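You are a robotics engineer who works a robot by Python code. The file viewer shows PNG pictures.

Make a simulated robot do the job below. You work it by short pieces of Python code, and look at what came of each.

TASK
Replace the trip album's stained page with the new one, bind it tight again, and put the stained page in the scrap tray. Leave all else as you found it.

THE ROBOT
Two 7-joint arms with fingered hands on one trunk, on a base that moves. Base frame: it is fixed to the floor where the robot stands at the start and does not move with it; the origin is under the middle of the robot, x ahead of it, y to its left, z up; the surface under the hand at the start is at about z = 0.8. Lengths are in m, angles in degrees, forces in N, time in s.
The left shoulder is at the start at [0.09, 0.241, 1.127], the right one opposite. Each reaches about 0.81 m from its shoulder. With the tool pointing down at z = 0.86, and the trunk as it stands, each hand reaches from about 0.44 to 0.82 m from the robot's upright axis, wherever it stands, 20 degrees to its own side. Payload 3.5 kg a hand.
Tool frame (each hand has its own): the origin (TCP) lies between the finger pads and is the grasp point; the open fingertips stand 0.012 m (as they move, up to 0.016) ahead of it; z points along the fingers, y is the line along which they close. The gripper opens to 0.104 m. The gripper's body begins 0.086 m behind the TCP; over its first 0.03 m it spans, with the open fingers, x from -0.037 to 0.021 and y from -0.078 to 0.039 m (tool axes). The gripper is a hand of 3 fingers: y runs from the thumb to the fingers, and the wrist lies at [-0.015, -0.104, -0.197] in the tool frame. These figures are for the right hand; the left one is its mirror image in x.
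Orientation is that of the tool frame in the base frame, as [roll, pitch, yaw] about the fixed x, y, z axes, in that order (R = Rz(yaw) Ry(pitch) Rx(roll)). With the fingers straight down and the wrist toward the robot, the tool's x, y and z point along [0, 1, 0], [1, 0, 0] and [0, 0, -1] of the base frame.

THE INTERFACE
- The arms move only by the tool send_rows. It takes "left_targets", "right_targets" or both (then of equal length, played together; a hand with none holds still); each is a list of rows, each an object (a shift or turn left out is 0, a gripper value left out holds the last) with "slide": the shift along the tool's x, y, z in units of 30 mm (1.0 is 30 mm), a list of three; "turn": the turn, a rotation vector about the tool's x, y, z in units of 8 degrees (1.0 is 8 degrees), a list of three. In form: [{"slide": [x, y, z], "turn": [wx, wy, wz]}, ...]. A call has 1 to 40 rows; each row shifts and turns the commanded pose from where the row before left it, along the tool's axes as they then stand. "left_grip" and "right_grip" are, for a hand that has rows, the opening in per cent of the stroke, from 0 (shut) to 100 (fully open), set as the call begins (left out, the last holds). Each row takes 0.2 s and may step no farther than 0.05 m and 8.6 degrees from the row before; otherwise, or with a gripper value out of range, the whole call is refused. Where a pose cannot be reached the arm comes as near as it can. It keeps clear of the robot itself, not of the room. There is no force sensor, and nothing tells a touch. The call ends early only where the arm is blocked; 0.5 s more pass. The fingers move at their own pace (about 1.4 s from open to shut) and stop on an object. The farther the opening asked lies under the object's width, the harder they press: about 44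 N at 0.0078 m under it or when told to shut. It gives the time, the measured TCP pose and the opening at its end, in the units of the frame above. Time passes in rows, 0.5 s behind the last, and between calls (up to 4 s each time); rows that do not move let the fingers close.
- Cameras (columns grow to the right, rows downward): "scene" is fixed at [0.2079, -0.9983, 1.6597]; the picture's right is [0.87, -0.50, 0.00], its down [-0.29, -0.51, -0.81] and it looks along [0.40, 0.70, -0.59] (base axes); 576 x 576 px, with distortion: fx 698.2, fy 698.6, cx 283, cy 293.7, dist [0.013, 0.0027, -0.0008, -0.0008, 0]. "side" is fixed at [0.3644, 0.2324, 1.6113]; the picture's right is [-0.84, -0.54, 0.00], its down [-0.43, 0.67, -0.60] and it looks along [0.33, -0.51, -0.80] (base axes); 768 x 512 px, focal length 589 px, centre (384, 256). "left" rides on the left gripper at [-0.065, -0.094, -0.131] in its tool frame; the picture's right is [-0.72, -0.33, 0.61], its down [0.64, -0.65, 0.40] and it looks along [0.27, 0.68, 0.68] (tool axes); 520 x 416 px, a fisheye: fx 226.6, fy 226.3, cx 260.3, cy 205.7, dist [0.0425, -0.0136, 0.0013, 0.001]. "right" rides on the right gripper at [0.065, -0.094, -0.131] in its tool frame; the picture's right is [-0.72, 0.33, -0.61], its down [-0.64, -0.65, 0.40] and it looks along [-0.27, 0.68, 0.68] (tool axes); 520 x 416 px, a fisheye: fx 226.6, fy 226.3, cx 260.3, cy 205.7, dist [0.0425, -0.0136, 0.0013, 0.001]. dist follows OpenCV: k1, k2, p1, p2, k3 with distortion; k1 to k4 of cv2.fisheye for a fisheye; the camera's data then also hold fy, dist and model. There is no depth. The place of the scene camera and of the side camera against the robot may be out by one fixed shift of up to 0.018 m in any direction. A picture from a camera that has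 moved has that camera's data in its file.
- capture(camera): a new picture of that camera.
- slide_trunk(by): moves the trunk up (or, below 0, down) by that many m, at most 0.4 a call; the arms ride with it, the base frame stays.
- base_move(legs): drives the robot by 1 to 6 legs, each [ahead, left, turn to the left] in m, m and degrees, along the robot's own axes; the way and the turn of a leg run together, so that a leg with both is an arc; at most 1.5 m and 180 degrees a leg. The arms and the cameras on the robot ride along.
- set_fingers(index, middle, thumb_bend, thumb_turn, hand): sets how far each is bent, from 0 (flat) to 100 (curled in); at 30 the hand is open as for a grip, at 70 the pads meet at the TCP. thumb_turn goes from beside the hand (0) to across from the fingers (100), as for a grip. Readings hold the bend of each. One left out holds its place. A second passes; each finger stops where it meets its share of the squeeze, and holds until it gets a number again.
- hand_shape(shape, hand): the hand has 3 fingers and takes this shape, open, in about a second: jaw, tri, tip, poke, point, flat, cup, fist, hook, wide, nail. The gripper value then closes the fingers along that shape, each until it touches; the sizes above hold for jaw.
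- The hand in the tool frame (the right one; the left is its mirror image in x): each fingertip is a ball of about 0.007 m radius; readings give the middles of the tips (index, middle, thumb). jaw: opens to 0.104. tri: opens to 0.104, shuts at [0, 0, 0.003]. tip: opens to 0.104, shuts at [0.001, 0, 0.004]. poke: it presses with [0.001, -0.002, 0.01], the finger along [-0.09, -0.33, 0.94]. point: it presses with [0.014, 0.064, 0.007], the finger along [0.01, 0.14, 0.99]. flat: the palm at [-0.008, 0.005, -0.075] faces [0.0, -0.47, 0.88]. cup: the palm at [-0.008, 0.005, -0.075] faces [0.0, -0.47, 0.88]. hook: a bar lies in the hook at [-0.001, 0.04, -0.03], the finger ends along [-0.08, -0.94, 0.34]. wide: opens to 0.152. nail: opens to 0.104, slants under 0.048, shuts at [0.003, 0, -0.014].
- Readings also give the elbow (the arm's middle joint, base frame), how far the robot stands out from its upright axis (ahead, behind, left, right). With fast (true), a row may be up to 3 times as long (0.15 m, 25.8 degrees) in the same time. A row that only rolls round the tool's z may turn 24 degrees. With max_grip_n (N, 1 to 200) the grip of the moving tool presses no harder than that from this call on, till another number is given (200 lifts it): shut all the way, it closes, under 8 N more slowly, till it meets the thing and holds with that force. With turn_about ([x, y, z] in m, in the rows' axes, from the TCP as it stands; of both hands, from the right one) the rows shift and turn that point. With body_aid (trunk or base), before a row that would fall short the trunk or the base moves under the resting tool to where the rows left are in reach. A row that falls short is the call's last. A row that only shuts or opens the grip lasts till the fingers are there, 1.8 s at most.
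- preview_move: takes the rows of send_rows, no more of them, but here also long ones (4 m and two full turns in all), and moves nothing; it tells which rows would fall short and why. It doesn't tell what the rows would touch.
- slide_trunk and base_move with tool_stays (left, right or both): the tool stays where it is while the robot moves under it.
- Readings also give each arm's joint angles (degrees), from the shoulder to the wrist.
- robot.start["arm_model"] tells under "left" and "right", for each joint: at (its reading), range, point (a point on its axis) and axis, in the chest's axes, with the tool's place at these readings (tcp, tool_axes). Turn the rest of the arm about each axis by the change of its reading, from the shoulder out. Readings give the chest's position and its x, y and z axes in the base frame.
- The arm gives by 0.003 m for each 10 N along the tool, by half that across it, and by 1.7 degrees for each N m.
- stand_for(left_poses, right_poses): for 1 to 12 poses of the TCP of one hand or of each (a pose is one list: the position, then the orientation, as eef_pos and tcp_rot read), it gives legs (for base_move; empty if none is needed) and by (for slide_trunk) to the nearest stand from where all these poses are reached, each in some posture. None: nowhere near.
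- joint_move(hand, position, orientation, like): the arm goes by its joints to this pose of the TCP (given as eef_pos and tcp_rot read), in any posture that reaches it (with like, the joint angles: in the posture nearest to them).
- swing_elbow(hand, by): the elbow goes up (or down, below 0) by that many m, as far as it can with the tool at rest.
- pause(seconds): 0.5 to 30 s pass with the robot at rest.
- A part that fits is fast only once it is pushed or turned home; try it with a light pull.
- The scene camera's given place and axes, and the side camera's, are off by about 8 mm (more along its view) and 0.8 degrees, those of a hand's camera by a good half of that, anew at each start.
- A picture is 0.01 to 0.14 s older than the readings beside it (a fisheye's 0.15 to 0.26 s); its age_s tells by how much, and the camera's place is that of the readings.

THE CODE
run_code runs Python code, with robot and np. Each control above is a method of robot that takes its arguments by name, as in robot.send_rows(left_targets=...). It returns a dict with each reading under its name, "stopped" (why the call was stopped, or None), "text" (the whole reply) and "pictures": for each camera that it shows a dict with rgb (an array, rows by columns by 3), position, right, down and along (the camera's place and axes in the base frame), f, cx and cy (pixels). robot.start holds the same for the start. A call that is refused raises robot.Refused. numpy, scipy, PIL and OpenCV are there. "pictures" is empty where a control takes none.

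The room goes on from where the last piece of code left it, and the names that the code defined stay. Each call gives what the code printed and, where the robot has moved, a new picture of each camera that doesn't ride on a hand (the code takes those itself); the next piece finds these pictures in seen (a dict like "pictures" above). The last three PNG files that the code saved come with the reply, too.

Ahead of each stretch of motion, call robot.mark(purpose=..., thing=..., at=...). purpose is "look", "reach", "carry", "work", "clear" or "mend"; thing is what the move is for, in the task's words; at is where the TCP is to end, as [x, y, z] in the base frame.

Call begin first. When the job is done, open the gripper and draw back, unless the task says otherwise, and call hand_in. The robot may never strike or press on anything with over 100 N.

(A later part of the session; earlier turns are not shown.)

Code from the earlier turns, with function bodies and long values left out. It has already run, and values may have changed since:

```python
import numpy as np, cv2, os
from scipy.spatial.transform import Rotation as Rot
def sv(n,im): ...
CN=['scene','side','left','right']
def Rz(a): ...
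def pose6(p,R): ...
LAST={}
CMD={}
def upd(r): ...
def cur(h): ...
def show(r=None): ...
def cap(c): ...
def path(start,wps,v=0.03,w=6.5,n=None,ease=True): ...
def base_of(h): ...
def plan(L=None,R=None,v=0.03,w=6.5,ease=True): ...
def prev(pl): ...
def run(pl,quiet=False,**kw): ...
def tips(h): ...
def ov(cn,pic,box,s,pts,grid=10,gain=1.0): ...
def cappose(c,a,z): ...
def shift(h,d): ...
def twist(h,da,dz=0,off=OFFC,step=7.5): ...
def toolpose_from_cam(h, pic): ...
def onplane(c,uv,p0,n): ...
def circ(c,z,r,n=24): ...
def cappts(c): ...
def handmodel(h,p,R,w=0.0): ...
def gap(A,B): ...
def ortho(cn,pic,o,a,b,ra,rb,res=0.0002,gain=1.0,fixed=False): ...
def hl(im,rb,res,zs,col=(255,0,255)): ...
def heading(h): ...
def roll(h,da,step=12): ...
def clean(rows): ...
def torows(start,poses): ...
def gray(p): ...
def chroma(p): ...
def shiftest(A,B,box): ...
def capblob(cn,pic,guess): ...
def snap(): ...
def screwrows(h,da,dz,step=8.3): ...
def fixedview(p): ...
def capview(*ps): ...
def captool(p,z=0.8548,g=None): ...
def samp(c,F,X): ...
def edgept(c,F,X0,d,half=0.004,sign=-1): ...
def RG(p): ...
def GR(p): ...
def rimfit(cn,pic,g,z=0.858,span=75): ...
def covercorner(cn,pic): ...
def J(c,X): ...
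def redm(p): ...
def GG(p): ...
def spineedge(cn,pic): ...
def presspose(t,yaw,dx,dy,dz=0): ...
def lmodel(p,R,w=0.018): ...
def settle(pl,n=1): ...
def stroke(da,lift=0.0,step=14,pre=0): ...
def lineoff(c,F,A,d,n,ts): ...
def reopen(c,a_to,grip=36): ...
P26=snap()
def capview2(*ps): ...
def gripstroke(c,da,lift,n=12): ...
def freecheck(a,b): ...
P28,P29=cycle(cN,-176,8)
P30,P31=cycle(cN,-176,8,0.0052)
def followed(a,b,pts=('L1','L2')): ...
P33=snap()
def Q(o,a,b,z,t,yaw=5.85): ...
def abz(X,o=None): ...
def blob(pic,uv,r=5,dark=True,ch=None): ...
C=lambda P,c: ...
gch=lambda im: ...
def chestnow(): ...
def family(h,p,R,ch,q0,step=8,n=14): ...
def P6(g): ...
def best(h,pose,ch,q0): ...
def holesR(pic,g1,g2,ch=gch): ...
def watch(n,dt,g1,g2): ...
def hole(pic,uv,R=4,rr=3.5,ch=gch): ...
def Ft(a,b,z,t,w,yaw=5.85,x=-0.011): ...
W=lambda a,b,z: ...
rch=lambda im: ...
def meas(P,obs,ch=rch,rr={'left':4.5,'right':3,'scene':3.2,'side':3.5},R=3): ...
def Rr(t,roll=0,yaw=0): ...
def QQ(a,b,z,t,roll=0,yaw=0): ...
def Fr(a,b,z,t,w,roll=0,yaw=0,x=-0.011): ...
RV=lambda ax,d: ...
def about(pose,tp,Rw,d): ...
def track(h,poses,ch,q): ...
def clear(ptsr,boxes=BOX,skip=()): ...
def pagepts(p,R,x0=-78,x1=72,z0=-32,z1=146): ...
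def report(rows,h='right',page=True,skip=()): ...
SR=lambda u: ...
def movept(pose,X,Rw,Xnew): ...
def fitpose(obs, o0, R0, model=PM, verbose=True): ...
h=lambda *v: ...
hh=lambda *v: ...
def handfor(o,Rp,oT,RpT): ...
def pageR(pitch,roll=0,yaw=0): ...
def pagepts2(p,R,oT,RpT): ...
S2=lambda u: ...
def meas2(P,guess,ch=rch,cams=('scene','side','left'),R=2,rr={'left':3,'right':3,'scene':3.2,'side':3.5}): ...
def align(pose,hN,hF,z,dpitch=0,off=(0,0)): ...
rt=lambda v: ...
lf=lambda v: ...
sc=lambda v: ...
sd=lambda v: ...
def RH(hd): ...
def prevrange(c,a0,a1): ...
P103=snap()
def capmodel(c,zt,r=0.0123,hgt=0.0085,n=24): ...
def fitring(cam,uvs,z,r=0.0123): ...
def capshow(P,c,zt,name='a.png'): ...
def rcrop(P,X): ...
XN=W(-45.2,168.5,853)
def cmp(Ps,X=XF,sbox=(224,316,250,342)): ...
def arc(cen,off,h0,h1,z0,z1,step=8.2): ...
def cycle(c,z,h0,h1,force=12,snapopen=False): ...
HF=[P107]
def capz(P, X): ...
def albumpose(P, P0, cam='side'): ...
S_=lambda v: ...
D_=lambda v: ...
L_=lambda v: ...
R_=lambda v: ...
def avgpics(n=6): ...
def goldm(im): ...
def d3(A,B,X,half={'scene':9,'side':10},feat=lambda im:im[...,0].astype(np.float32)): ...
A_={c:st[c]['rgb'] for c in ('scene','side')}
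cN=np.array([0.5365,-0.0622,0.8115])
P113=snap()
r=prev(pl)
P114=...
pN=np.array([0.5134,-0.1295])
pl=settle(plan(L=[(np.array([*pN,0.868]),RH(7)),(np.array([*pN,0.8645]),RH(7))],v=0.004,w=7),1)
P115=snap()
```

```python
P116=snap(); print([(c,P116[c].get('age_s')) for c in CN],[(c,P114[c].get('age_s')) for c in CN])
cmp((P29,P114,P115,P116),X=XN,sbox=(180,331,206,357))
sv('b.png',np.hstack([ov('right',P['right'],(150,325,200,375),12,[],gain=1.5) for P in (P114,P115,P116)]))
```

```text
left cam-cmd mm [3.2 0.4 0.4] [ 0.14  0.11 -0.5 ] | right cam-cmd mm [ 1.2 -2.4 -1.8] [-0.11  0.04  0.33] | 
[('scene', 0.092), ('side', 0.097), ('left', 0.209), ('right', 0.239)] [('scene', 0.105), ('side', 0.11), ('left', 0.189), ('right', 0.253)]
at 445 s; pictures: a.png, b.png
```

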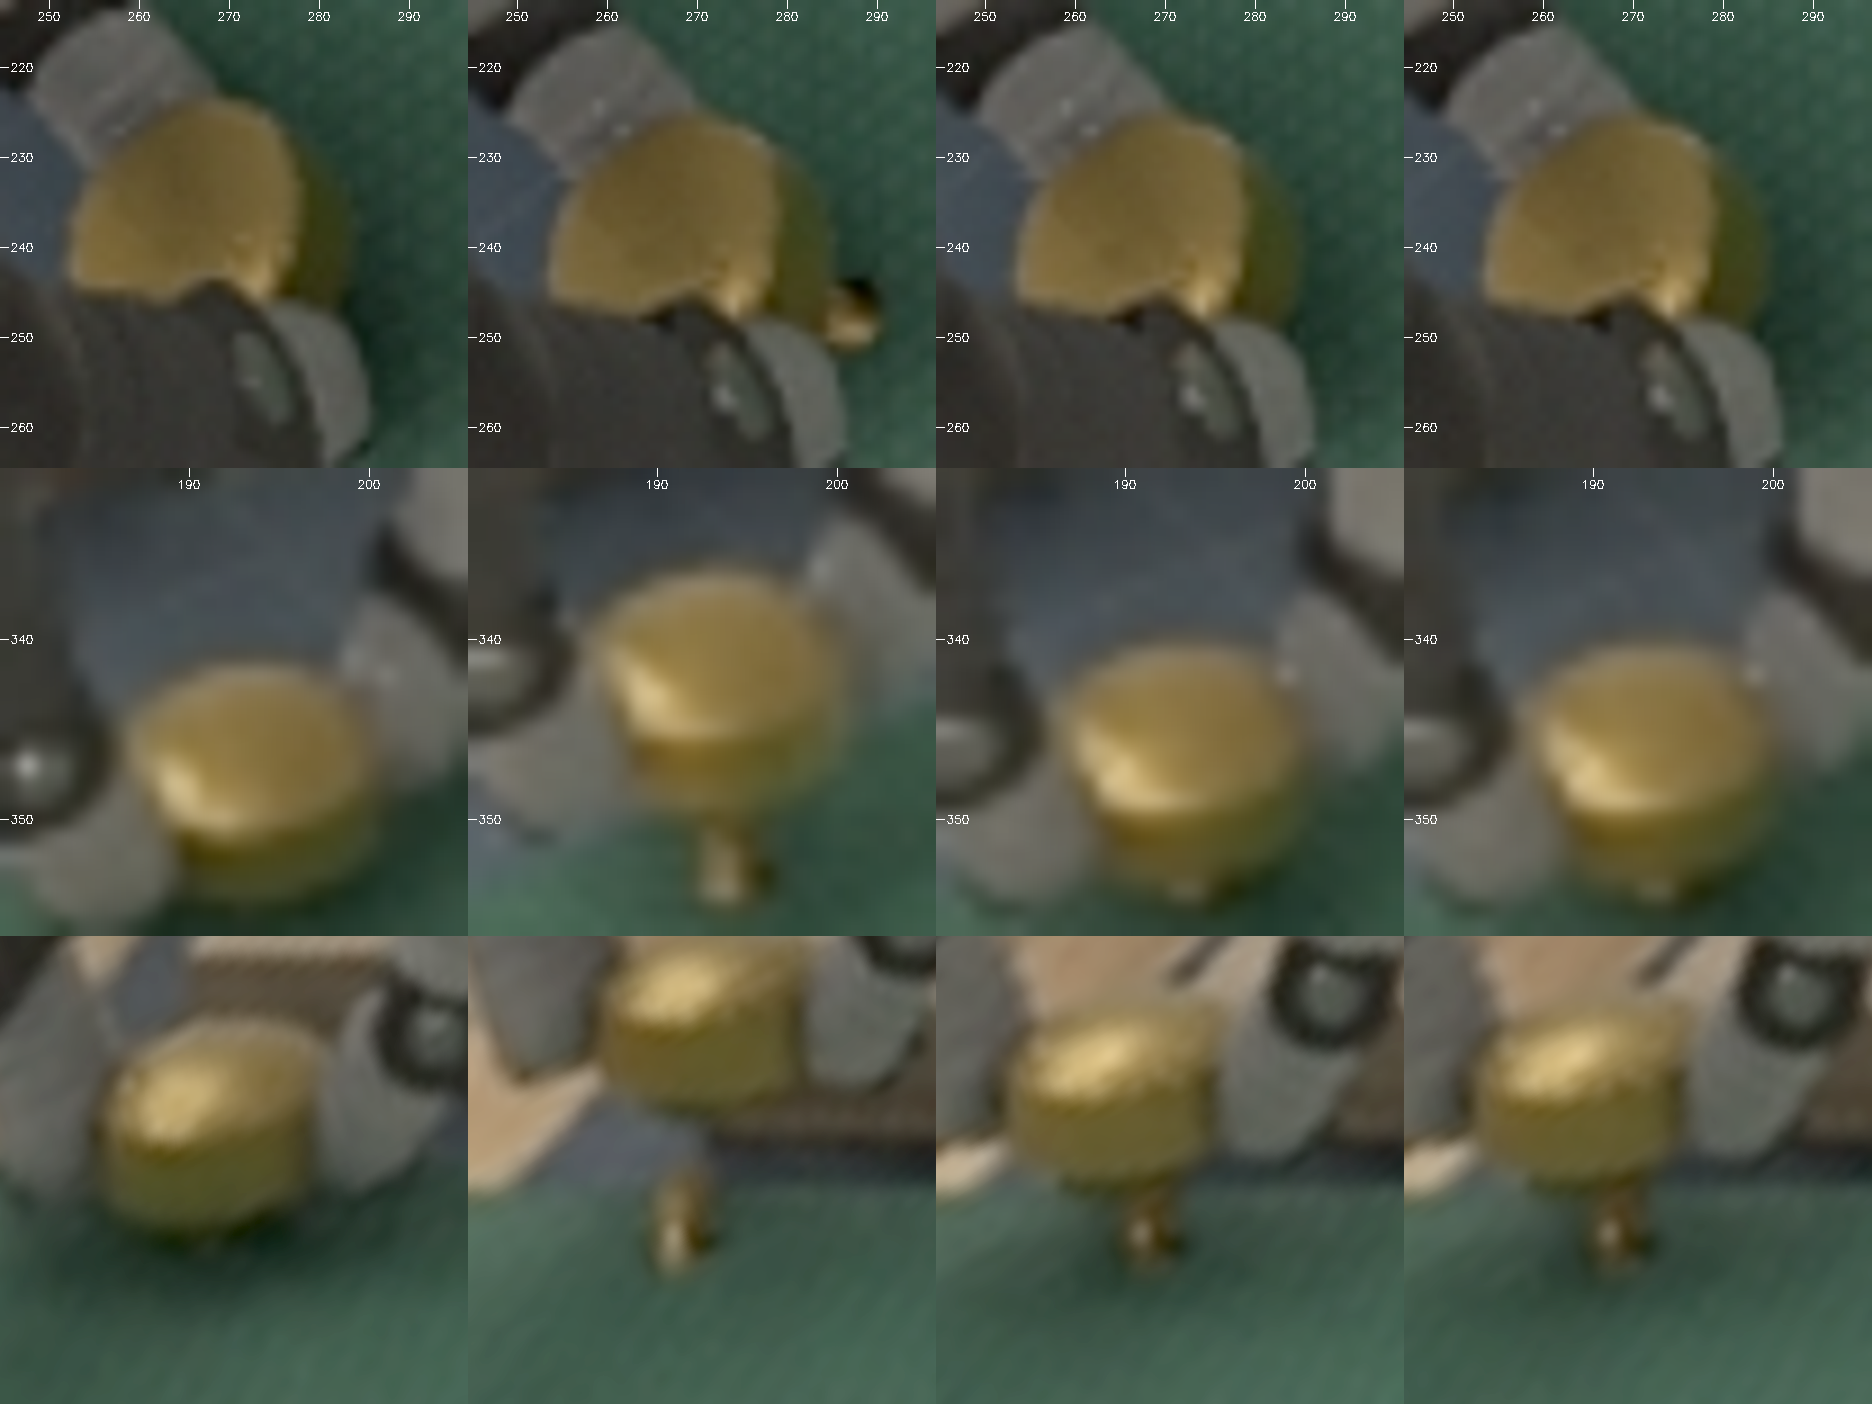

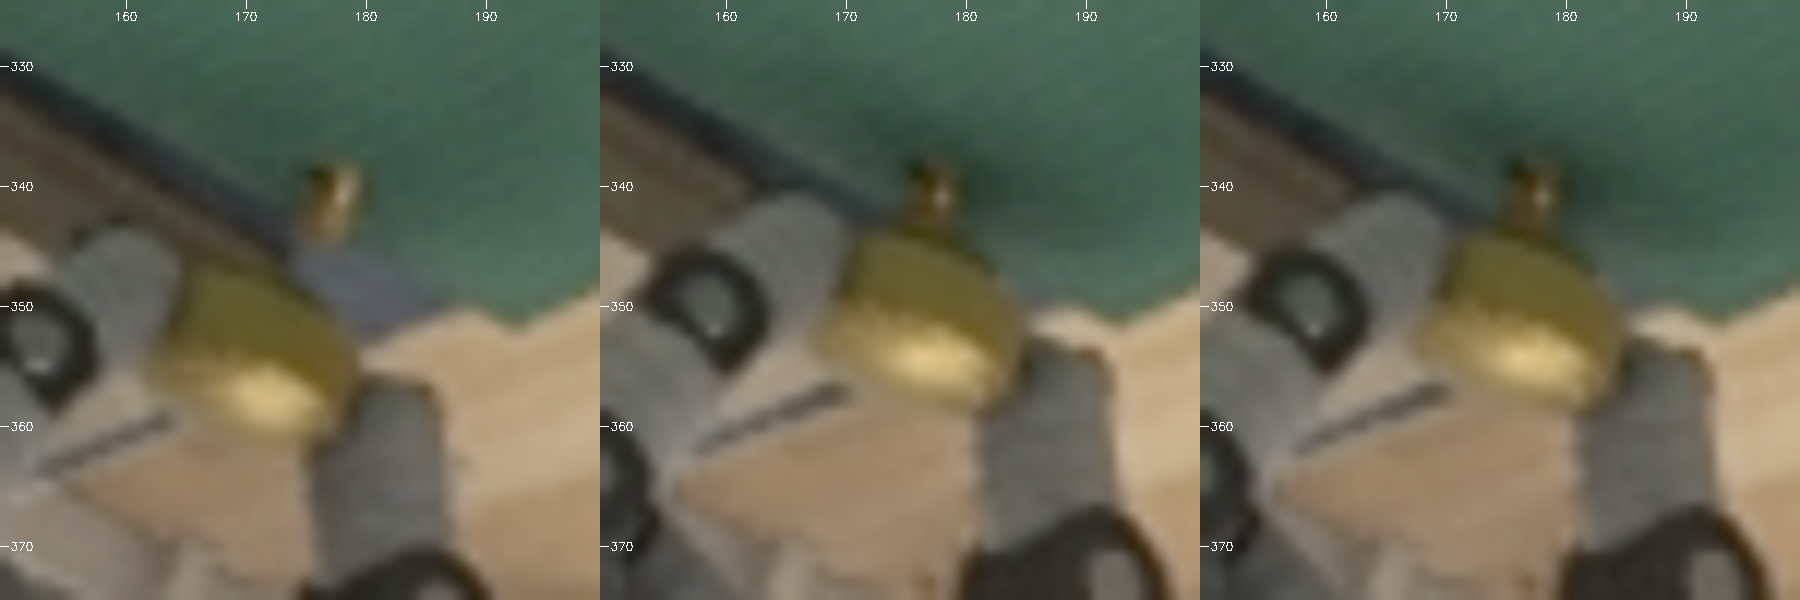

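```python
pN=np.array([0.5156,-0.1272])
pl=settle({'left':[(np.array([*pN,z]),RH(7)) for z in (0.8645,0.864,0.862,0.860)]},2); run(pl)
P117=snap(); print(LAST['left_fingertips'])
cmp((P29,P116,P117),X=XN,sbox=(180,331,206,357))
```

```text
left pos [ 0.5161 -0.1274  0.8608] err mm [ 0.5 -0.2  0.8] deg [ 0.3  0.1 -0.7] w 0.0155 bend [64.0, 100.0, 62.0, 100.0] q [  91   -8  -96  114   47 -109  117]
left cam-cmd mm [2.4 0.8 2.8] [ 0.41  0.09 -0.64] | right cam-cmd mm [ 1.1 -2.3 -1.8] [-0.12  0.03  0.33] | 
[[-0.0001, 0.0139, 0.0042], [0.0089, -0.0026, -0.0587], [-0.0016, -0.0181, 0.0027]]
at 446 s; pictures: scene, side, a.png
```

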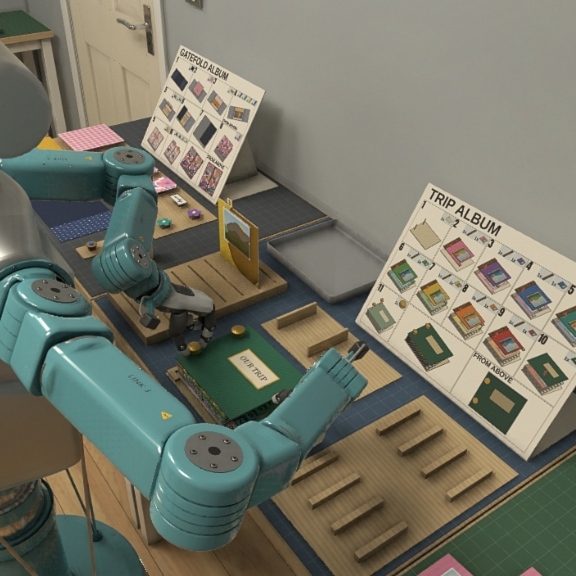

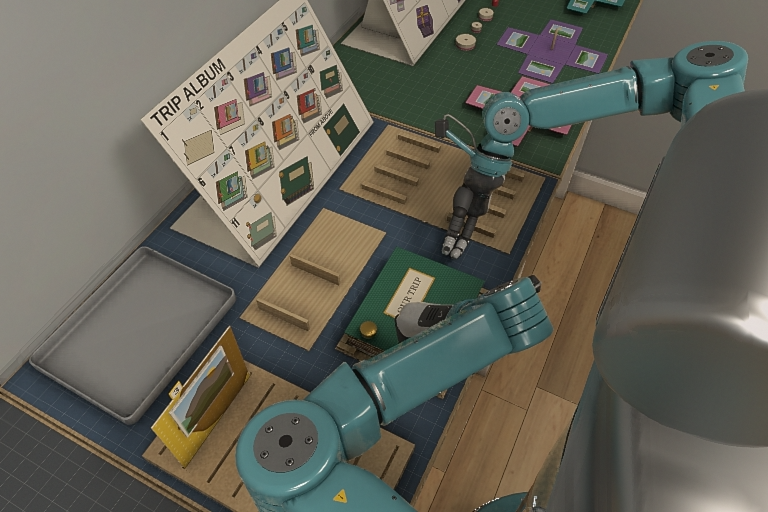

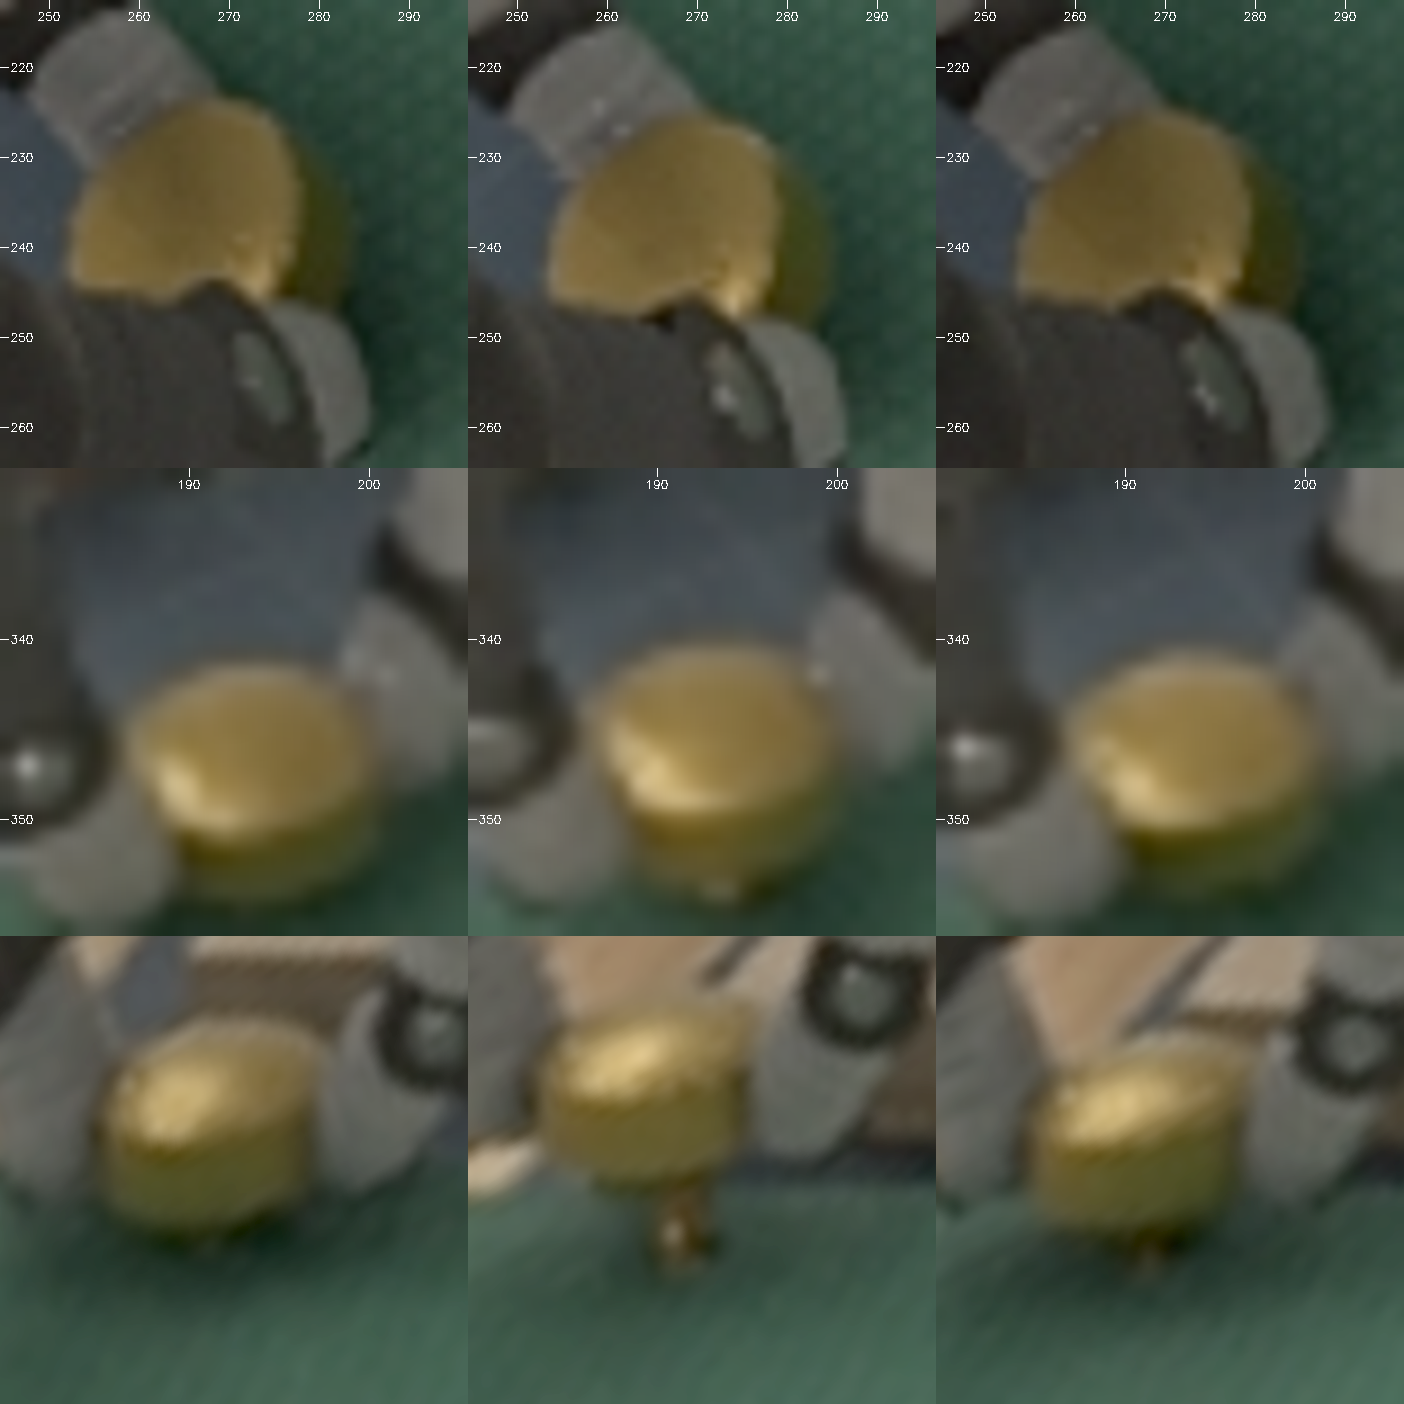

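```python
cenN=np.array([0.5143,-0.1285]); off=np.array([-0.0011,-0.0014,0])
pl=settle(arc(cenN,off,7,-176,0.860,0.8585),1); r=prev(pl)
assert 'every row' in r['text']
robot.mark(purpose="work",thing="the near screw cap, screwed on",at=[*cenN,0.858])
run(pl); print(LAST['left_fingertips'])
HN=[snap()]; turnN=183; print(turnN,capz(HN[-1],XN))
def tipsok():
    t=np.array(LAST['left_fingertips']); return t[0,1]>0.011 and t[2,1]<-0.012 and abs(t[0,0]-t[2,0])<0.004
if tipsok() and capz(HN[-1],XN)[0]<-4:
    for i in range(2):
        cycle(cenN,0.859,7,-176); turnN+=183
        HN.append(snap()); print(turnN,capz(HN[-1],XN))
        if not tipsok(): break
cmp((P117,)+tuple(HN),X=XN,sbox=(180,334,206,360))
```

```text
24 rows: every row is in reach
left fingertips at the last pose, as now bent (base frame): [[0.5, -0.129, 0.855], [0.517, -0.136, 0.918], [0.532, -0.126, 0.856]]
left pos [ 0.5157 -0.1286  0.8603] err mm [2.7 1.1 1.8] deg [-0.3  0.5 -0.4] w 0.0147 bend [63.0, 100.0, 63.0, 100.0] q [  92  -12  -90   66  117  -97 -103]
[[-0.0012, 0.0151, 0.0041], [0.0089, -0.0026, -0.0587], [-0.0004, -0.0167, 0.0025]]
left cam-cmd mm [2.8 1.7 2.6] [-0.38  0.45 -0.33] | right cam-cmd mm [ 1.  -2.3 -1.8] [-0.12  0.04  0.34] | 
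183 (np.float64(-5.14), np.float64(4.06))
left pos [ 0.5149 -0.1275  0.857 ] err mm [ 0.6  1.  -2. ] deg [-0.2  0.5 -0.6] w 0.0178 bend [63.0, 100.0, 62.0, 100.0] q [  93  -12  -92   66  118  -96 -104]
[[-0.0007, 0.015, 0.0038], [0.0081, -0.0019, -0.0588], [-0.0009, -0.017, 0.0015]]
left cam-cmd mm [1.2 1.1 0.4] [-0.19  0.43 -0.71] | right cam-cmd mm [ 1.1 -2.5 -1.9] [-0.09  0.05  0.34] | 
366 (np.float64(-6.25), np.float64(4.37))
left pos [ 0.5149 -0.1268  0.8595] err mm [0.6 1.7 0.5] deg [-0.   0.2 -0.5] w 0.018 bend [63.0, 100.0, 62.0, 100.0] q [  93  -12  -92   66  118  -96 -104]
[[-0.0001, 0.0148, 0.0046], [0.0085, -0.0032, -0.0572], [0.0004, -0.0169, 0.0031]]
left cam-cmd mm [ 1.1  1.1 -0.2] [-0.04  0.35 -0.55] | right cam-cmd mm [ 1.2 -2.3 -1.8] [-0.11  0.04  0.35] | 
549 (np.float64(-6.21), np.float64(4.24))
at 467 s; pictures: scene, side, a.png
```

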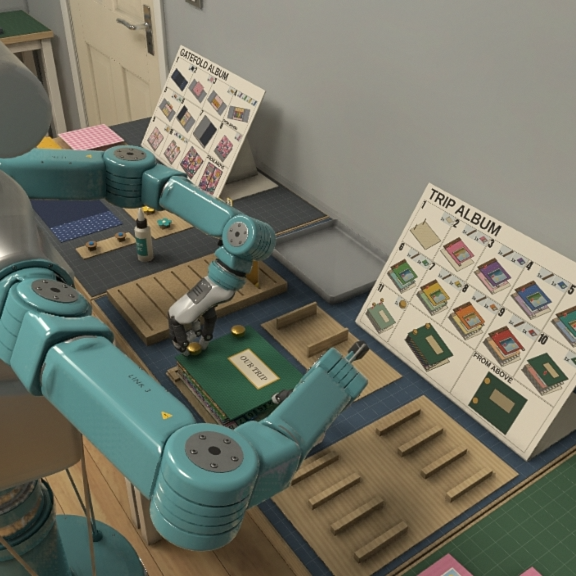

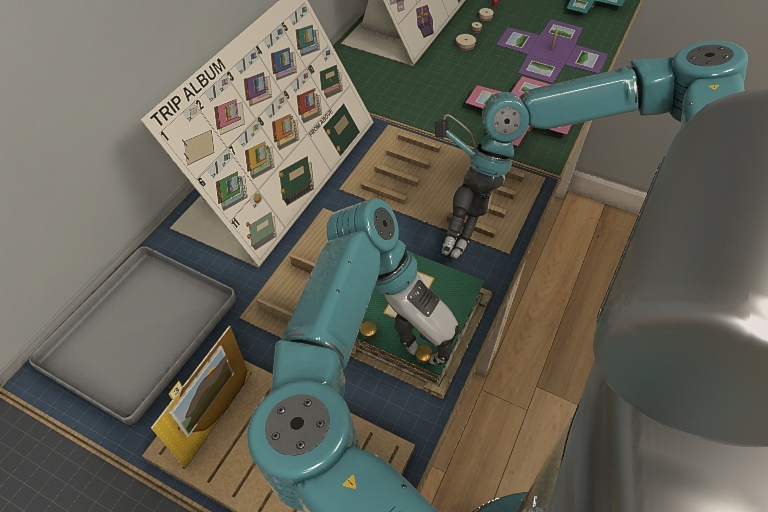

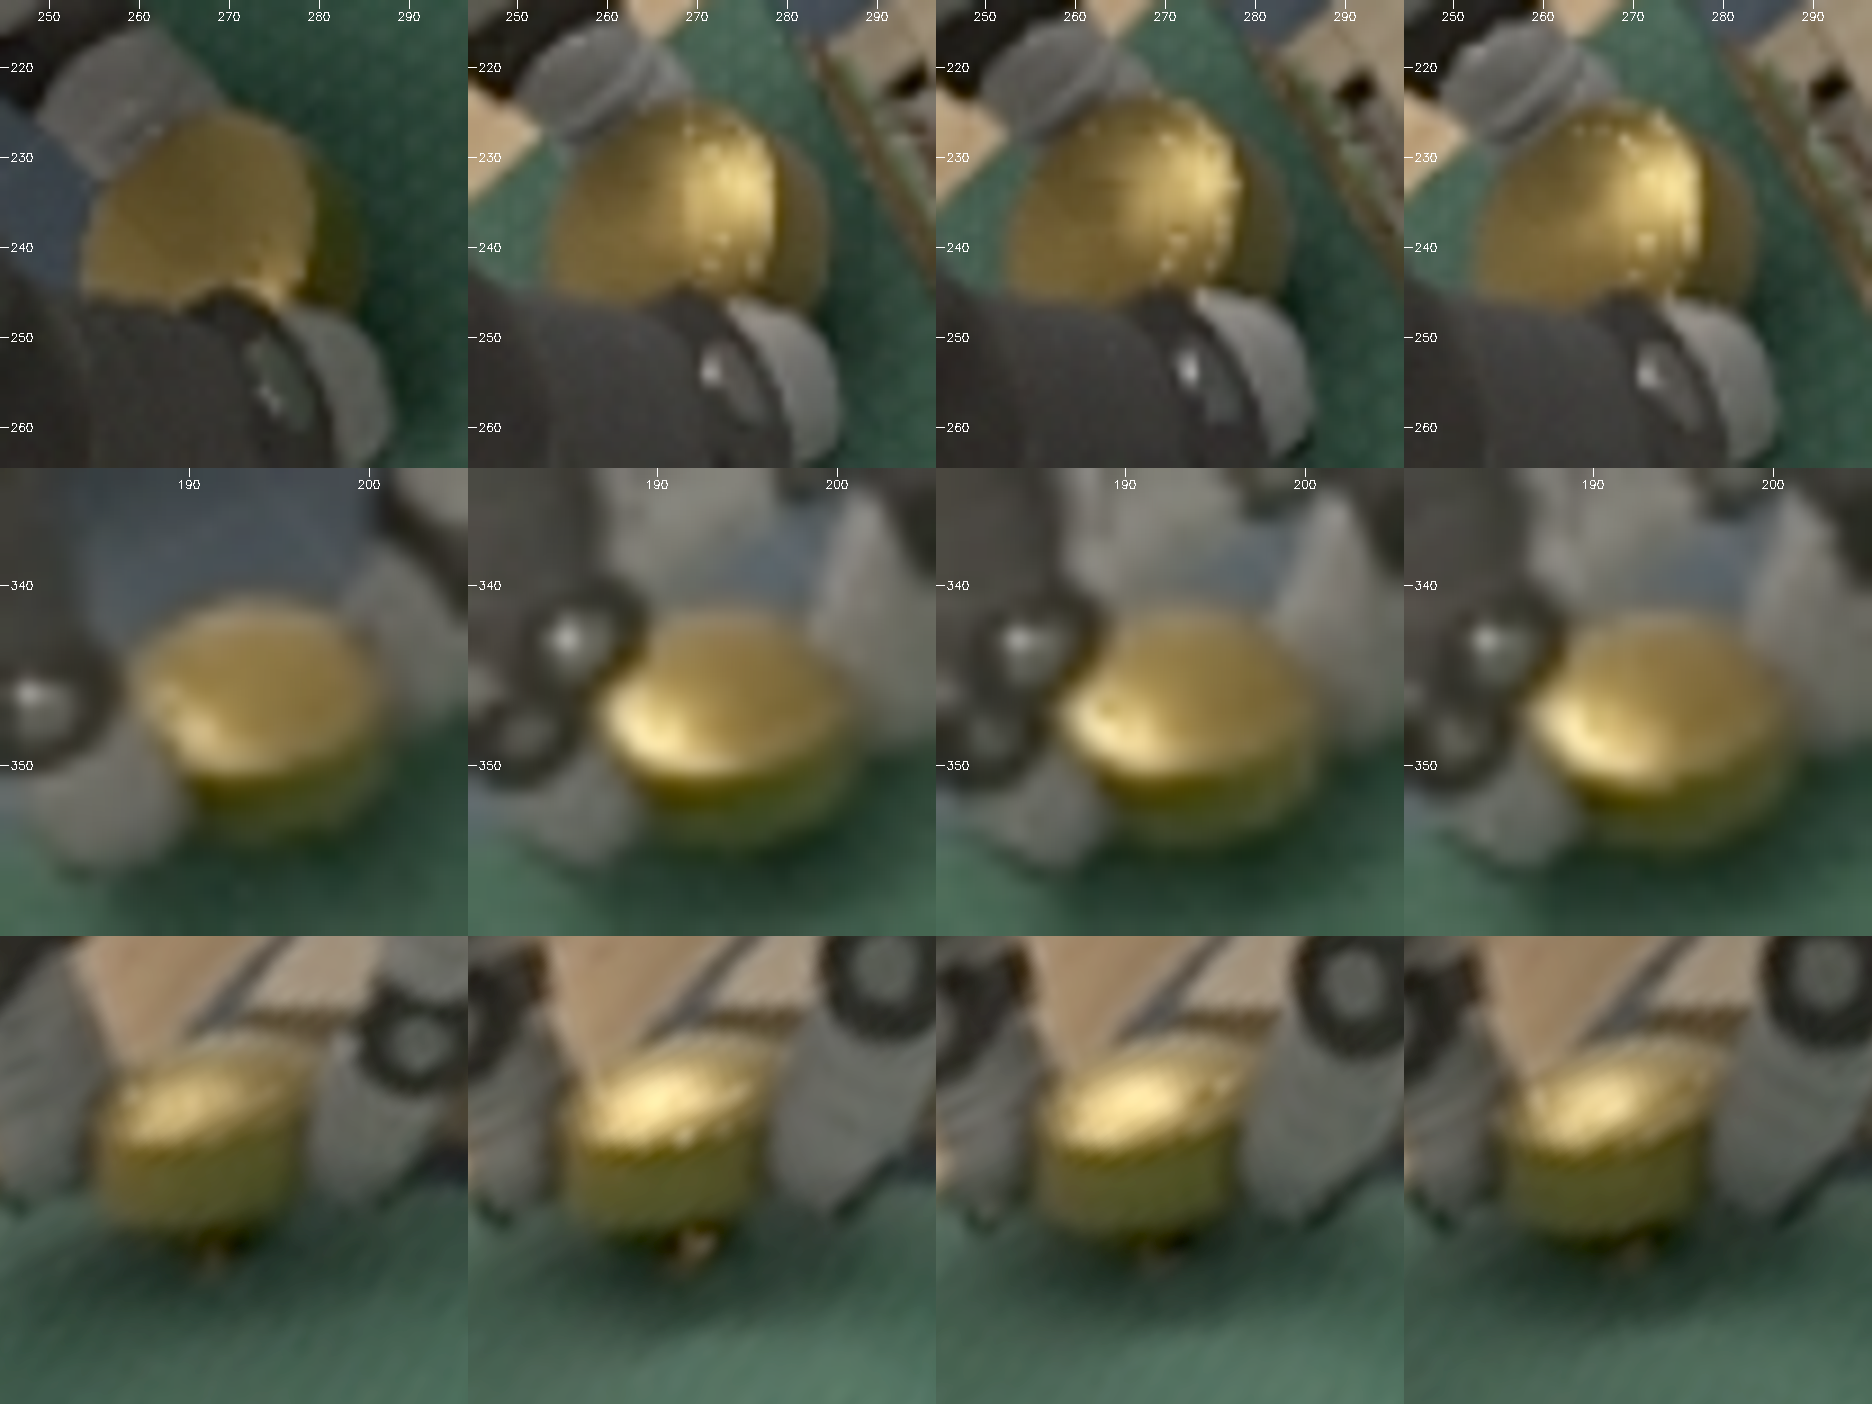

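```python
sq=lambda im:np.sqrt(im[...,0].astype(np.float32))
def caph(P,X,ref=None,half={'scene':5,'side':6}):
    ref=A_ if ref is None else {c:ref[c]['rgb'] for c in('scene','side')}
    return d3(ref,{c:P[c]['rgb'] for c in('scene','side')},X,half=half,feat=sq)
XN2=W(-45.2,168.5,854.5); XF2=W(45.2,168.5,854.5)
for P in HN: print('N',caph(P,XN2)[1:],'rel',caph(P,XN2,HN[0])[1:],'F',caph(P,XF2)[1:])
print()
for P in HF: print('F',caph(P,XF2)[1:],'rel',caph(P,XF2,HF[0])[1:])
print()
for P in (P26,P28,P30): print('N old',caph(P,XN2)[1:])
```

```text
N (array([1.25, 0.61, 2.19]), array([ 0.17, -0.08,  0.12,  0.1 ])) rel (array([0., 0., 0.]), array([0., 0., 0., 0.])) F (array([ 0.78, -0.02,  0.03]), array([ 0.18, -0.1 ,  0.12,  0.11]))
N (array([1.5 , 1.57, 1.93]), array([ 0.26, -0.12,  0.18,  0.16])) rel (array([ 0.28,  0.96, -0.33]), array([ 0.08, -0.04,  0.06,  0.05])) F (array([0.7 , 0.55, 0.23]), array([ 0.11, -0.06,  0.07,  0.07]))
N (array([1.36, 1.23, 1.39]), array([ 0.28, -0.13,  0.19,  0.17])) rel (array([ 0.12,  0.52, -0.84]), array([ 0.05, -0.02,  0.03,  0.03])) F (array([0.71, 0.28, 0.14]), array([ 0.11, -0.06,  0.08,  0.07]))

F (array([ 3.11, -1.71, -0.84]), array([-0.78,  0.45, -0.53, -0.51])) rel (array([0., 0., 0.]), array([0., 0., 0., 0.]))
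F (array([ 2.78, -1.57, -0.61]), array([-0.61,  0.35, -0.41, -0.39])) rel (array([-0.22,  0.07,  0.06]), array([ 0.12, -0.07,  0.08,  0.08]))
F (array([ 2.48, -1.35, -0.62]), array([-0.47,  0.27, -0.32, -0.31])) rel (array([-0.64,  0.49,  0.3 ]), array([ 0.32, -0.19,  0.22,  0.21]))
F (array([ 2.64, -1.51, -1.83]), array([-0.48,  0.27, -0.33, -0.31])) rel (array([-0.16,  0.31, -0.83]), array([ 0.09, -0.05,  0.06,  0.06]))
F (array([ 2.68, -1.12, -2.  ]), array([-0.53,  0.3 , -0.36, -0.34])) rel (array([-0.08,  0.6 , -1.12]), array([ 0.06, -0.03,  0.04,  0.04]))
F (array([ 2.17, -1.3 , -1.81]), array([-0.18,  0.1 , -0.12, -0.12])) rel (array([-0.65,  0.64, -0.66]), array([ 0.44, -0.25,  0.3 ,  0.29]))
F (array([ 2.34, -1.06, -2.43]), array([-0.5 ,  0.29, -0.34, -0.33])) rel (array([-0.42,  0.49, -1.6 ]), array([ 0.02, -0.01,  0.01,  0.01]))
F (array([5.92, 1.27, 1.05]), array([-3.72,  2.13, -2.54, -2.42])) rel (array([-0.2 ,  4.93,  1.58]), array([-3.88,  2.22, -2.65, -2.52]))

N old (array([-0.06,  0.55,  0.91]), array([ 0.45, -0.21,  0.31,  0.27]))
N old (array([-0.08,  0.25,  1.29]), array([ 0.27, -0.13,  0.19,  0.16]))
N old (array([-0.06,  0.19,  1.54]), array([ 0.31, -0.15,  0.21,  0.19]))
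at 467 s; pictures: none, as the robot has not moved
```

```python
for i in range(3):
    cycle(cenN,0.8585,7,-176); turnN+=183
    HN.append(snap()); hh_=caph(HN[-1],XN2)[1]; print(turnN,capz(HN[-1],XN),hh_,caph(HN[-1],XN2,HN[0])[1],'F',caph(HN[-1],XF2)[1])
    if not tipsok() or hh_[2]<0.45: break
cmp(tuple(HN[-4:]),X=XN,sbox=(180,334,206,360))
```

```text
left pos [ 0.5146 -0.1273  0.8581] err mm [ 0.3  1.2 -0.4] deg [-0.   0.5 -0.5] w 0.0179 bend [63.0, 100.0, 62.0, 100.0] q [  93  -12  -92   66  118  -96 -104]
[[-0.0012, 0.0148, 0.0037], [0.0091, -0.0023, -0.0594], [-0.001, -0.017, 0.0019]]
left cam-cmd mm [1.7 0.3 0.5] [ 0.08  0.4  -0.6 ] | right cam-cmd mm [ 1.2 -2.3 -1.9] [-0.11  0.04  0.34] | 
732 (np.float64(-7.21), np.float64(3.15)) [1.45 1.44 0.94] [ 0.19  0.87 -1.19] F [0.73 0.6  0.2 ]
left pos [ 0.5149 -0.1274  0.8585] err mm [0.6 1.1 0. ] deg [-0.2  0.4 -0.5] w 0.0194 bend [63.0, 100.0, 62.0, 100.0] q [  92  -11  -90   66  117  -97 -103]
[[0.0003, 0.0166, 0.004], [0.0088, -0.0029, -0.0586], [-0.001, -0.0171, 0.0017]]
left cam-cmd mm [1.7 2.3 1.4] [-0.29  0.26 -0.51] | right cam-cmd mm [ 1.4 -2.2 -1.8] [-0.12  0.04  0.34] | 
915 (np.float64(-7.44), np.float64(3.44)) [1.37 1.27 0.51] [ 0.13  0.62 -1.65] F [0.65 0.48 0.16]
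left pos [ 0.5158 -0.127   0.8594] err mm [1.5 1.5 0.9] deg [-0.1  0.6 -0.6] w 0.0158 bend [63.0, 100.0, 64.0, 100.0] q [  93  -12  -92   66  118  -96 -104]
[[-0.0011, 0.0159, 0.0038], [0.009, -0.0032, -0.0581], [-0.002, -0.017, 0.0027]]
left cam-cmd mm [1.6 2.6 1.5] [-0.11  0.56 -0.58] | right cam-cmd mm [ 1.3 -2.4 -2. ] [-0.11  0.06  0.34] | 
1098 (np.float64(-7.55), np.float64(2.54)) [ 1.54  1.55 -0.02] [ 0.44  0.75 -2.37] F [0.72 0.43 0.2 ]
at 492 s; pictures: scene, side, a.png
```

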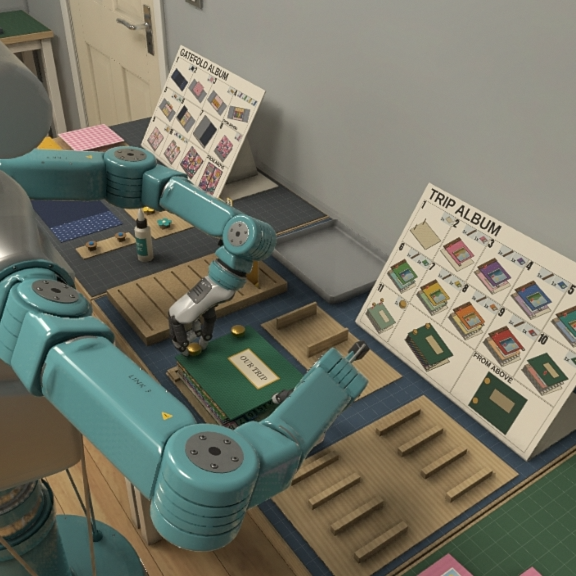

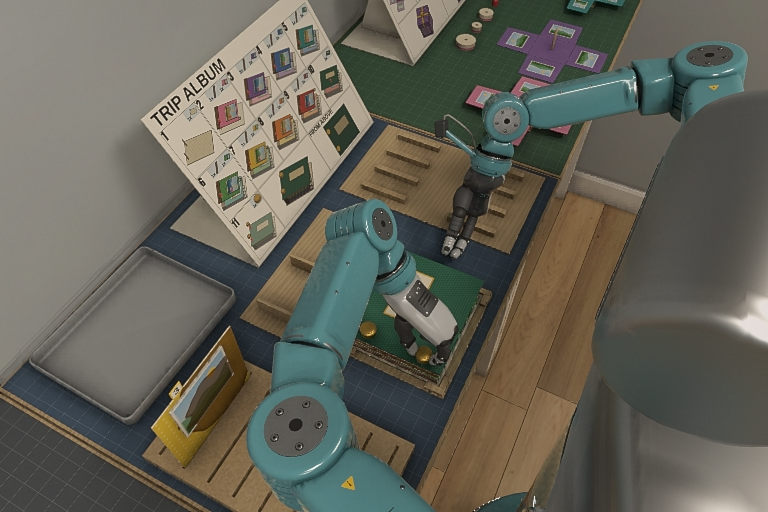

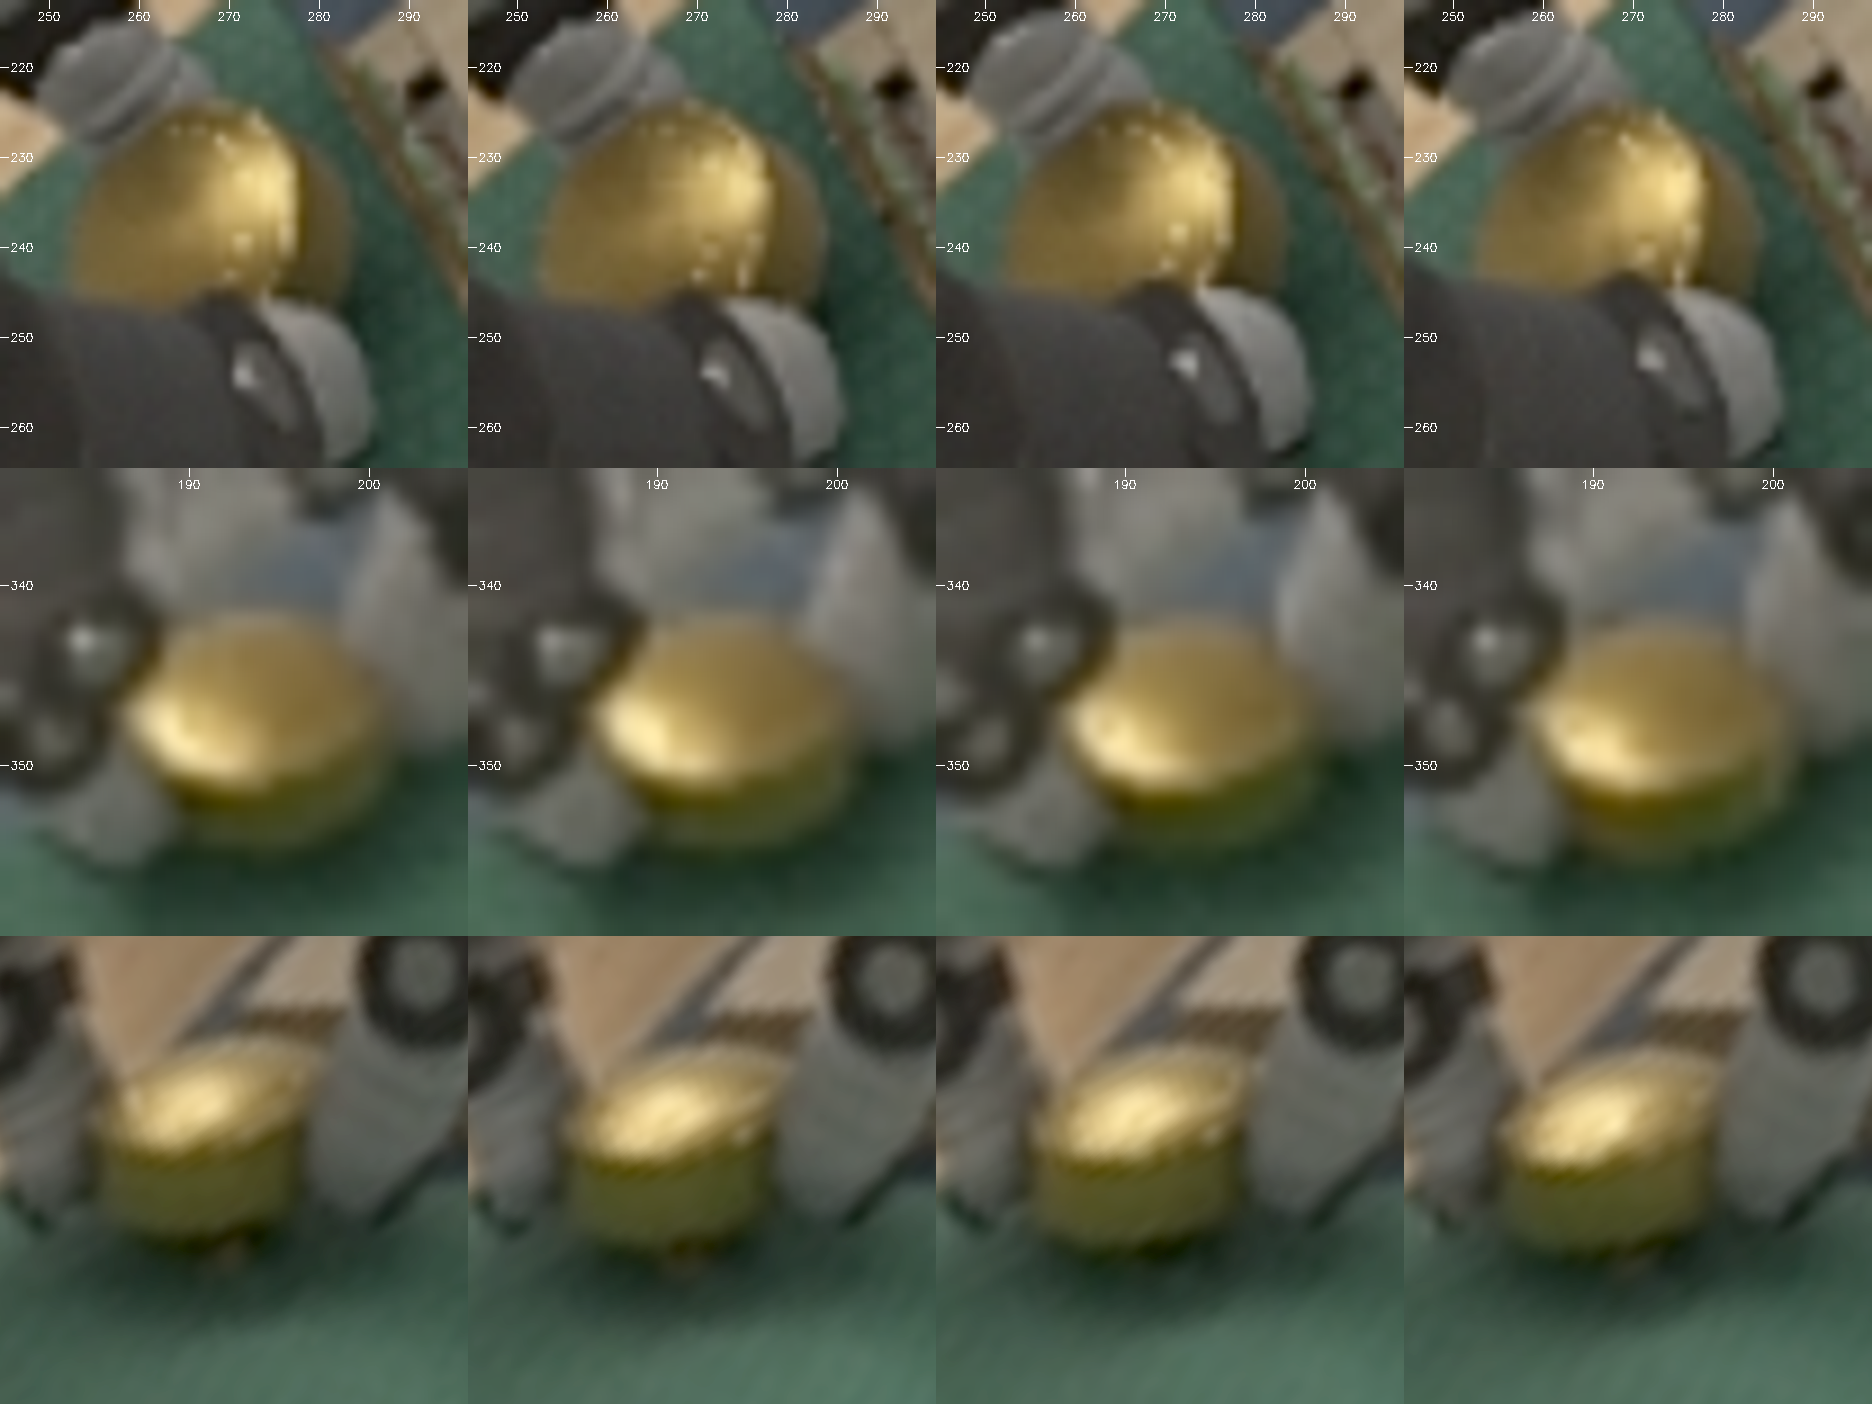

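```python
def regrip(c,z,h0,force):
    cc=[c[0],c[1],z]; p,R=base_of('left'); a0=heading('left'); da=(h0-a0)%360
    CM=(np.array(cc),R); old=CMD['left']; CMD['left']=CM; rr=roll('left',da,20)['left']; CMD['left']=old
    pl={'left':[CM,CM]+rr}
    r=robot.preview_move(left_targets=torows(base_of('left'),pl['left'])); assert 'every row' in r['text'],r['text']
    run(pl,left_grip=36,quiet=True)
def sig():
    t=np.array(LAST['left_fingertips'])*1000; e=np.degrees(Rot.from_matrix(cur('left')[1]@CMD['left'][1].T).as_rotvec())[2]
    print('  hd %.0f  idx %s thumb %s  s=%.1f yawerr %.2f  poserr %s'%(heading('left'),t[0].round(1),t[2].round(1),t[0,0]-t[2,0],e,np.round((cur('left')[0]-CMD['left'][0])*1000,1)))
    return t[0,0]-t[2,0]>2.8 or t[0,1]<10.5 or t[2,1]>-12.5
def creep(n,step,force,first=True):
    done=0
    for i in range(n):
        p,R=base_of('left'); rows=[(p,Rz(-step*k/3)@R) for k in (1,2,3)]
        if first and i==0: run({'left':[(p,R)]+rows},left_grip=0,max_grip_n=force,quiet=True)
        else: run({'left':rows},quiet=True)
        done+=step
        if sig(): return done,True
    return done,False
regrip(cenN,0.858,7,12)
d,hit=creep(4,45.75,12); turnN+=d; print(turnN,hit)
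HN.append(snap()); print(caph(HN[-1],XN2)[1],caph(HN[-1],XN2,HN[0])[1],'F',caph(HN[-1],XF2)[1])
cmp(tuple(HN[-3:]),X=XN,sbox=(180,334,206,360))
```

```text
hd -39  idx [ 0.  14.3  3.8] thumb [ -1.4 -17.7   3. ]  s=1.4 yawerr -0.45  poserr [2.2 1.9 0.4]
  hd -84  idx [ 0.4 15.1  4.5] thumb [ -1.4 -17.7   3. ]  s=1.8 yawerr -0.40  poserr [0.5 1.  1.2]
  hd -130  idx [ 0.4 15.1  4.5] thumb [ -1.4 -17.7   3. ]  s=1.8 yawerr -0.65  poserr [0.1 1.  1.3]
  hd -176  idx [ 0.4 15.1  4.5] thumb [  0.5 -16.9   3.1]  s=-0.1 yawerr -0.50  poserr [0.1 1.2 0.9]
1281.0 False
left cam-cmd mm [0.9 1.9 1. ] [ 0.    0.59 -0.54] | right cam-cmd mm [ 1.1 -2.  -1.7] [-0.12  0.05  0.35] | 
[1.24 1.46 0.05] [ 0.14  0.83 -2.29] F [0.7  0.35 0.21]
at 502 s; pictures: scene, side, a.png
```

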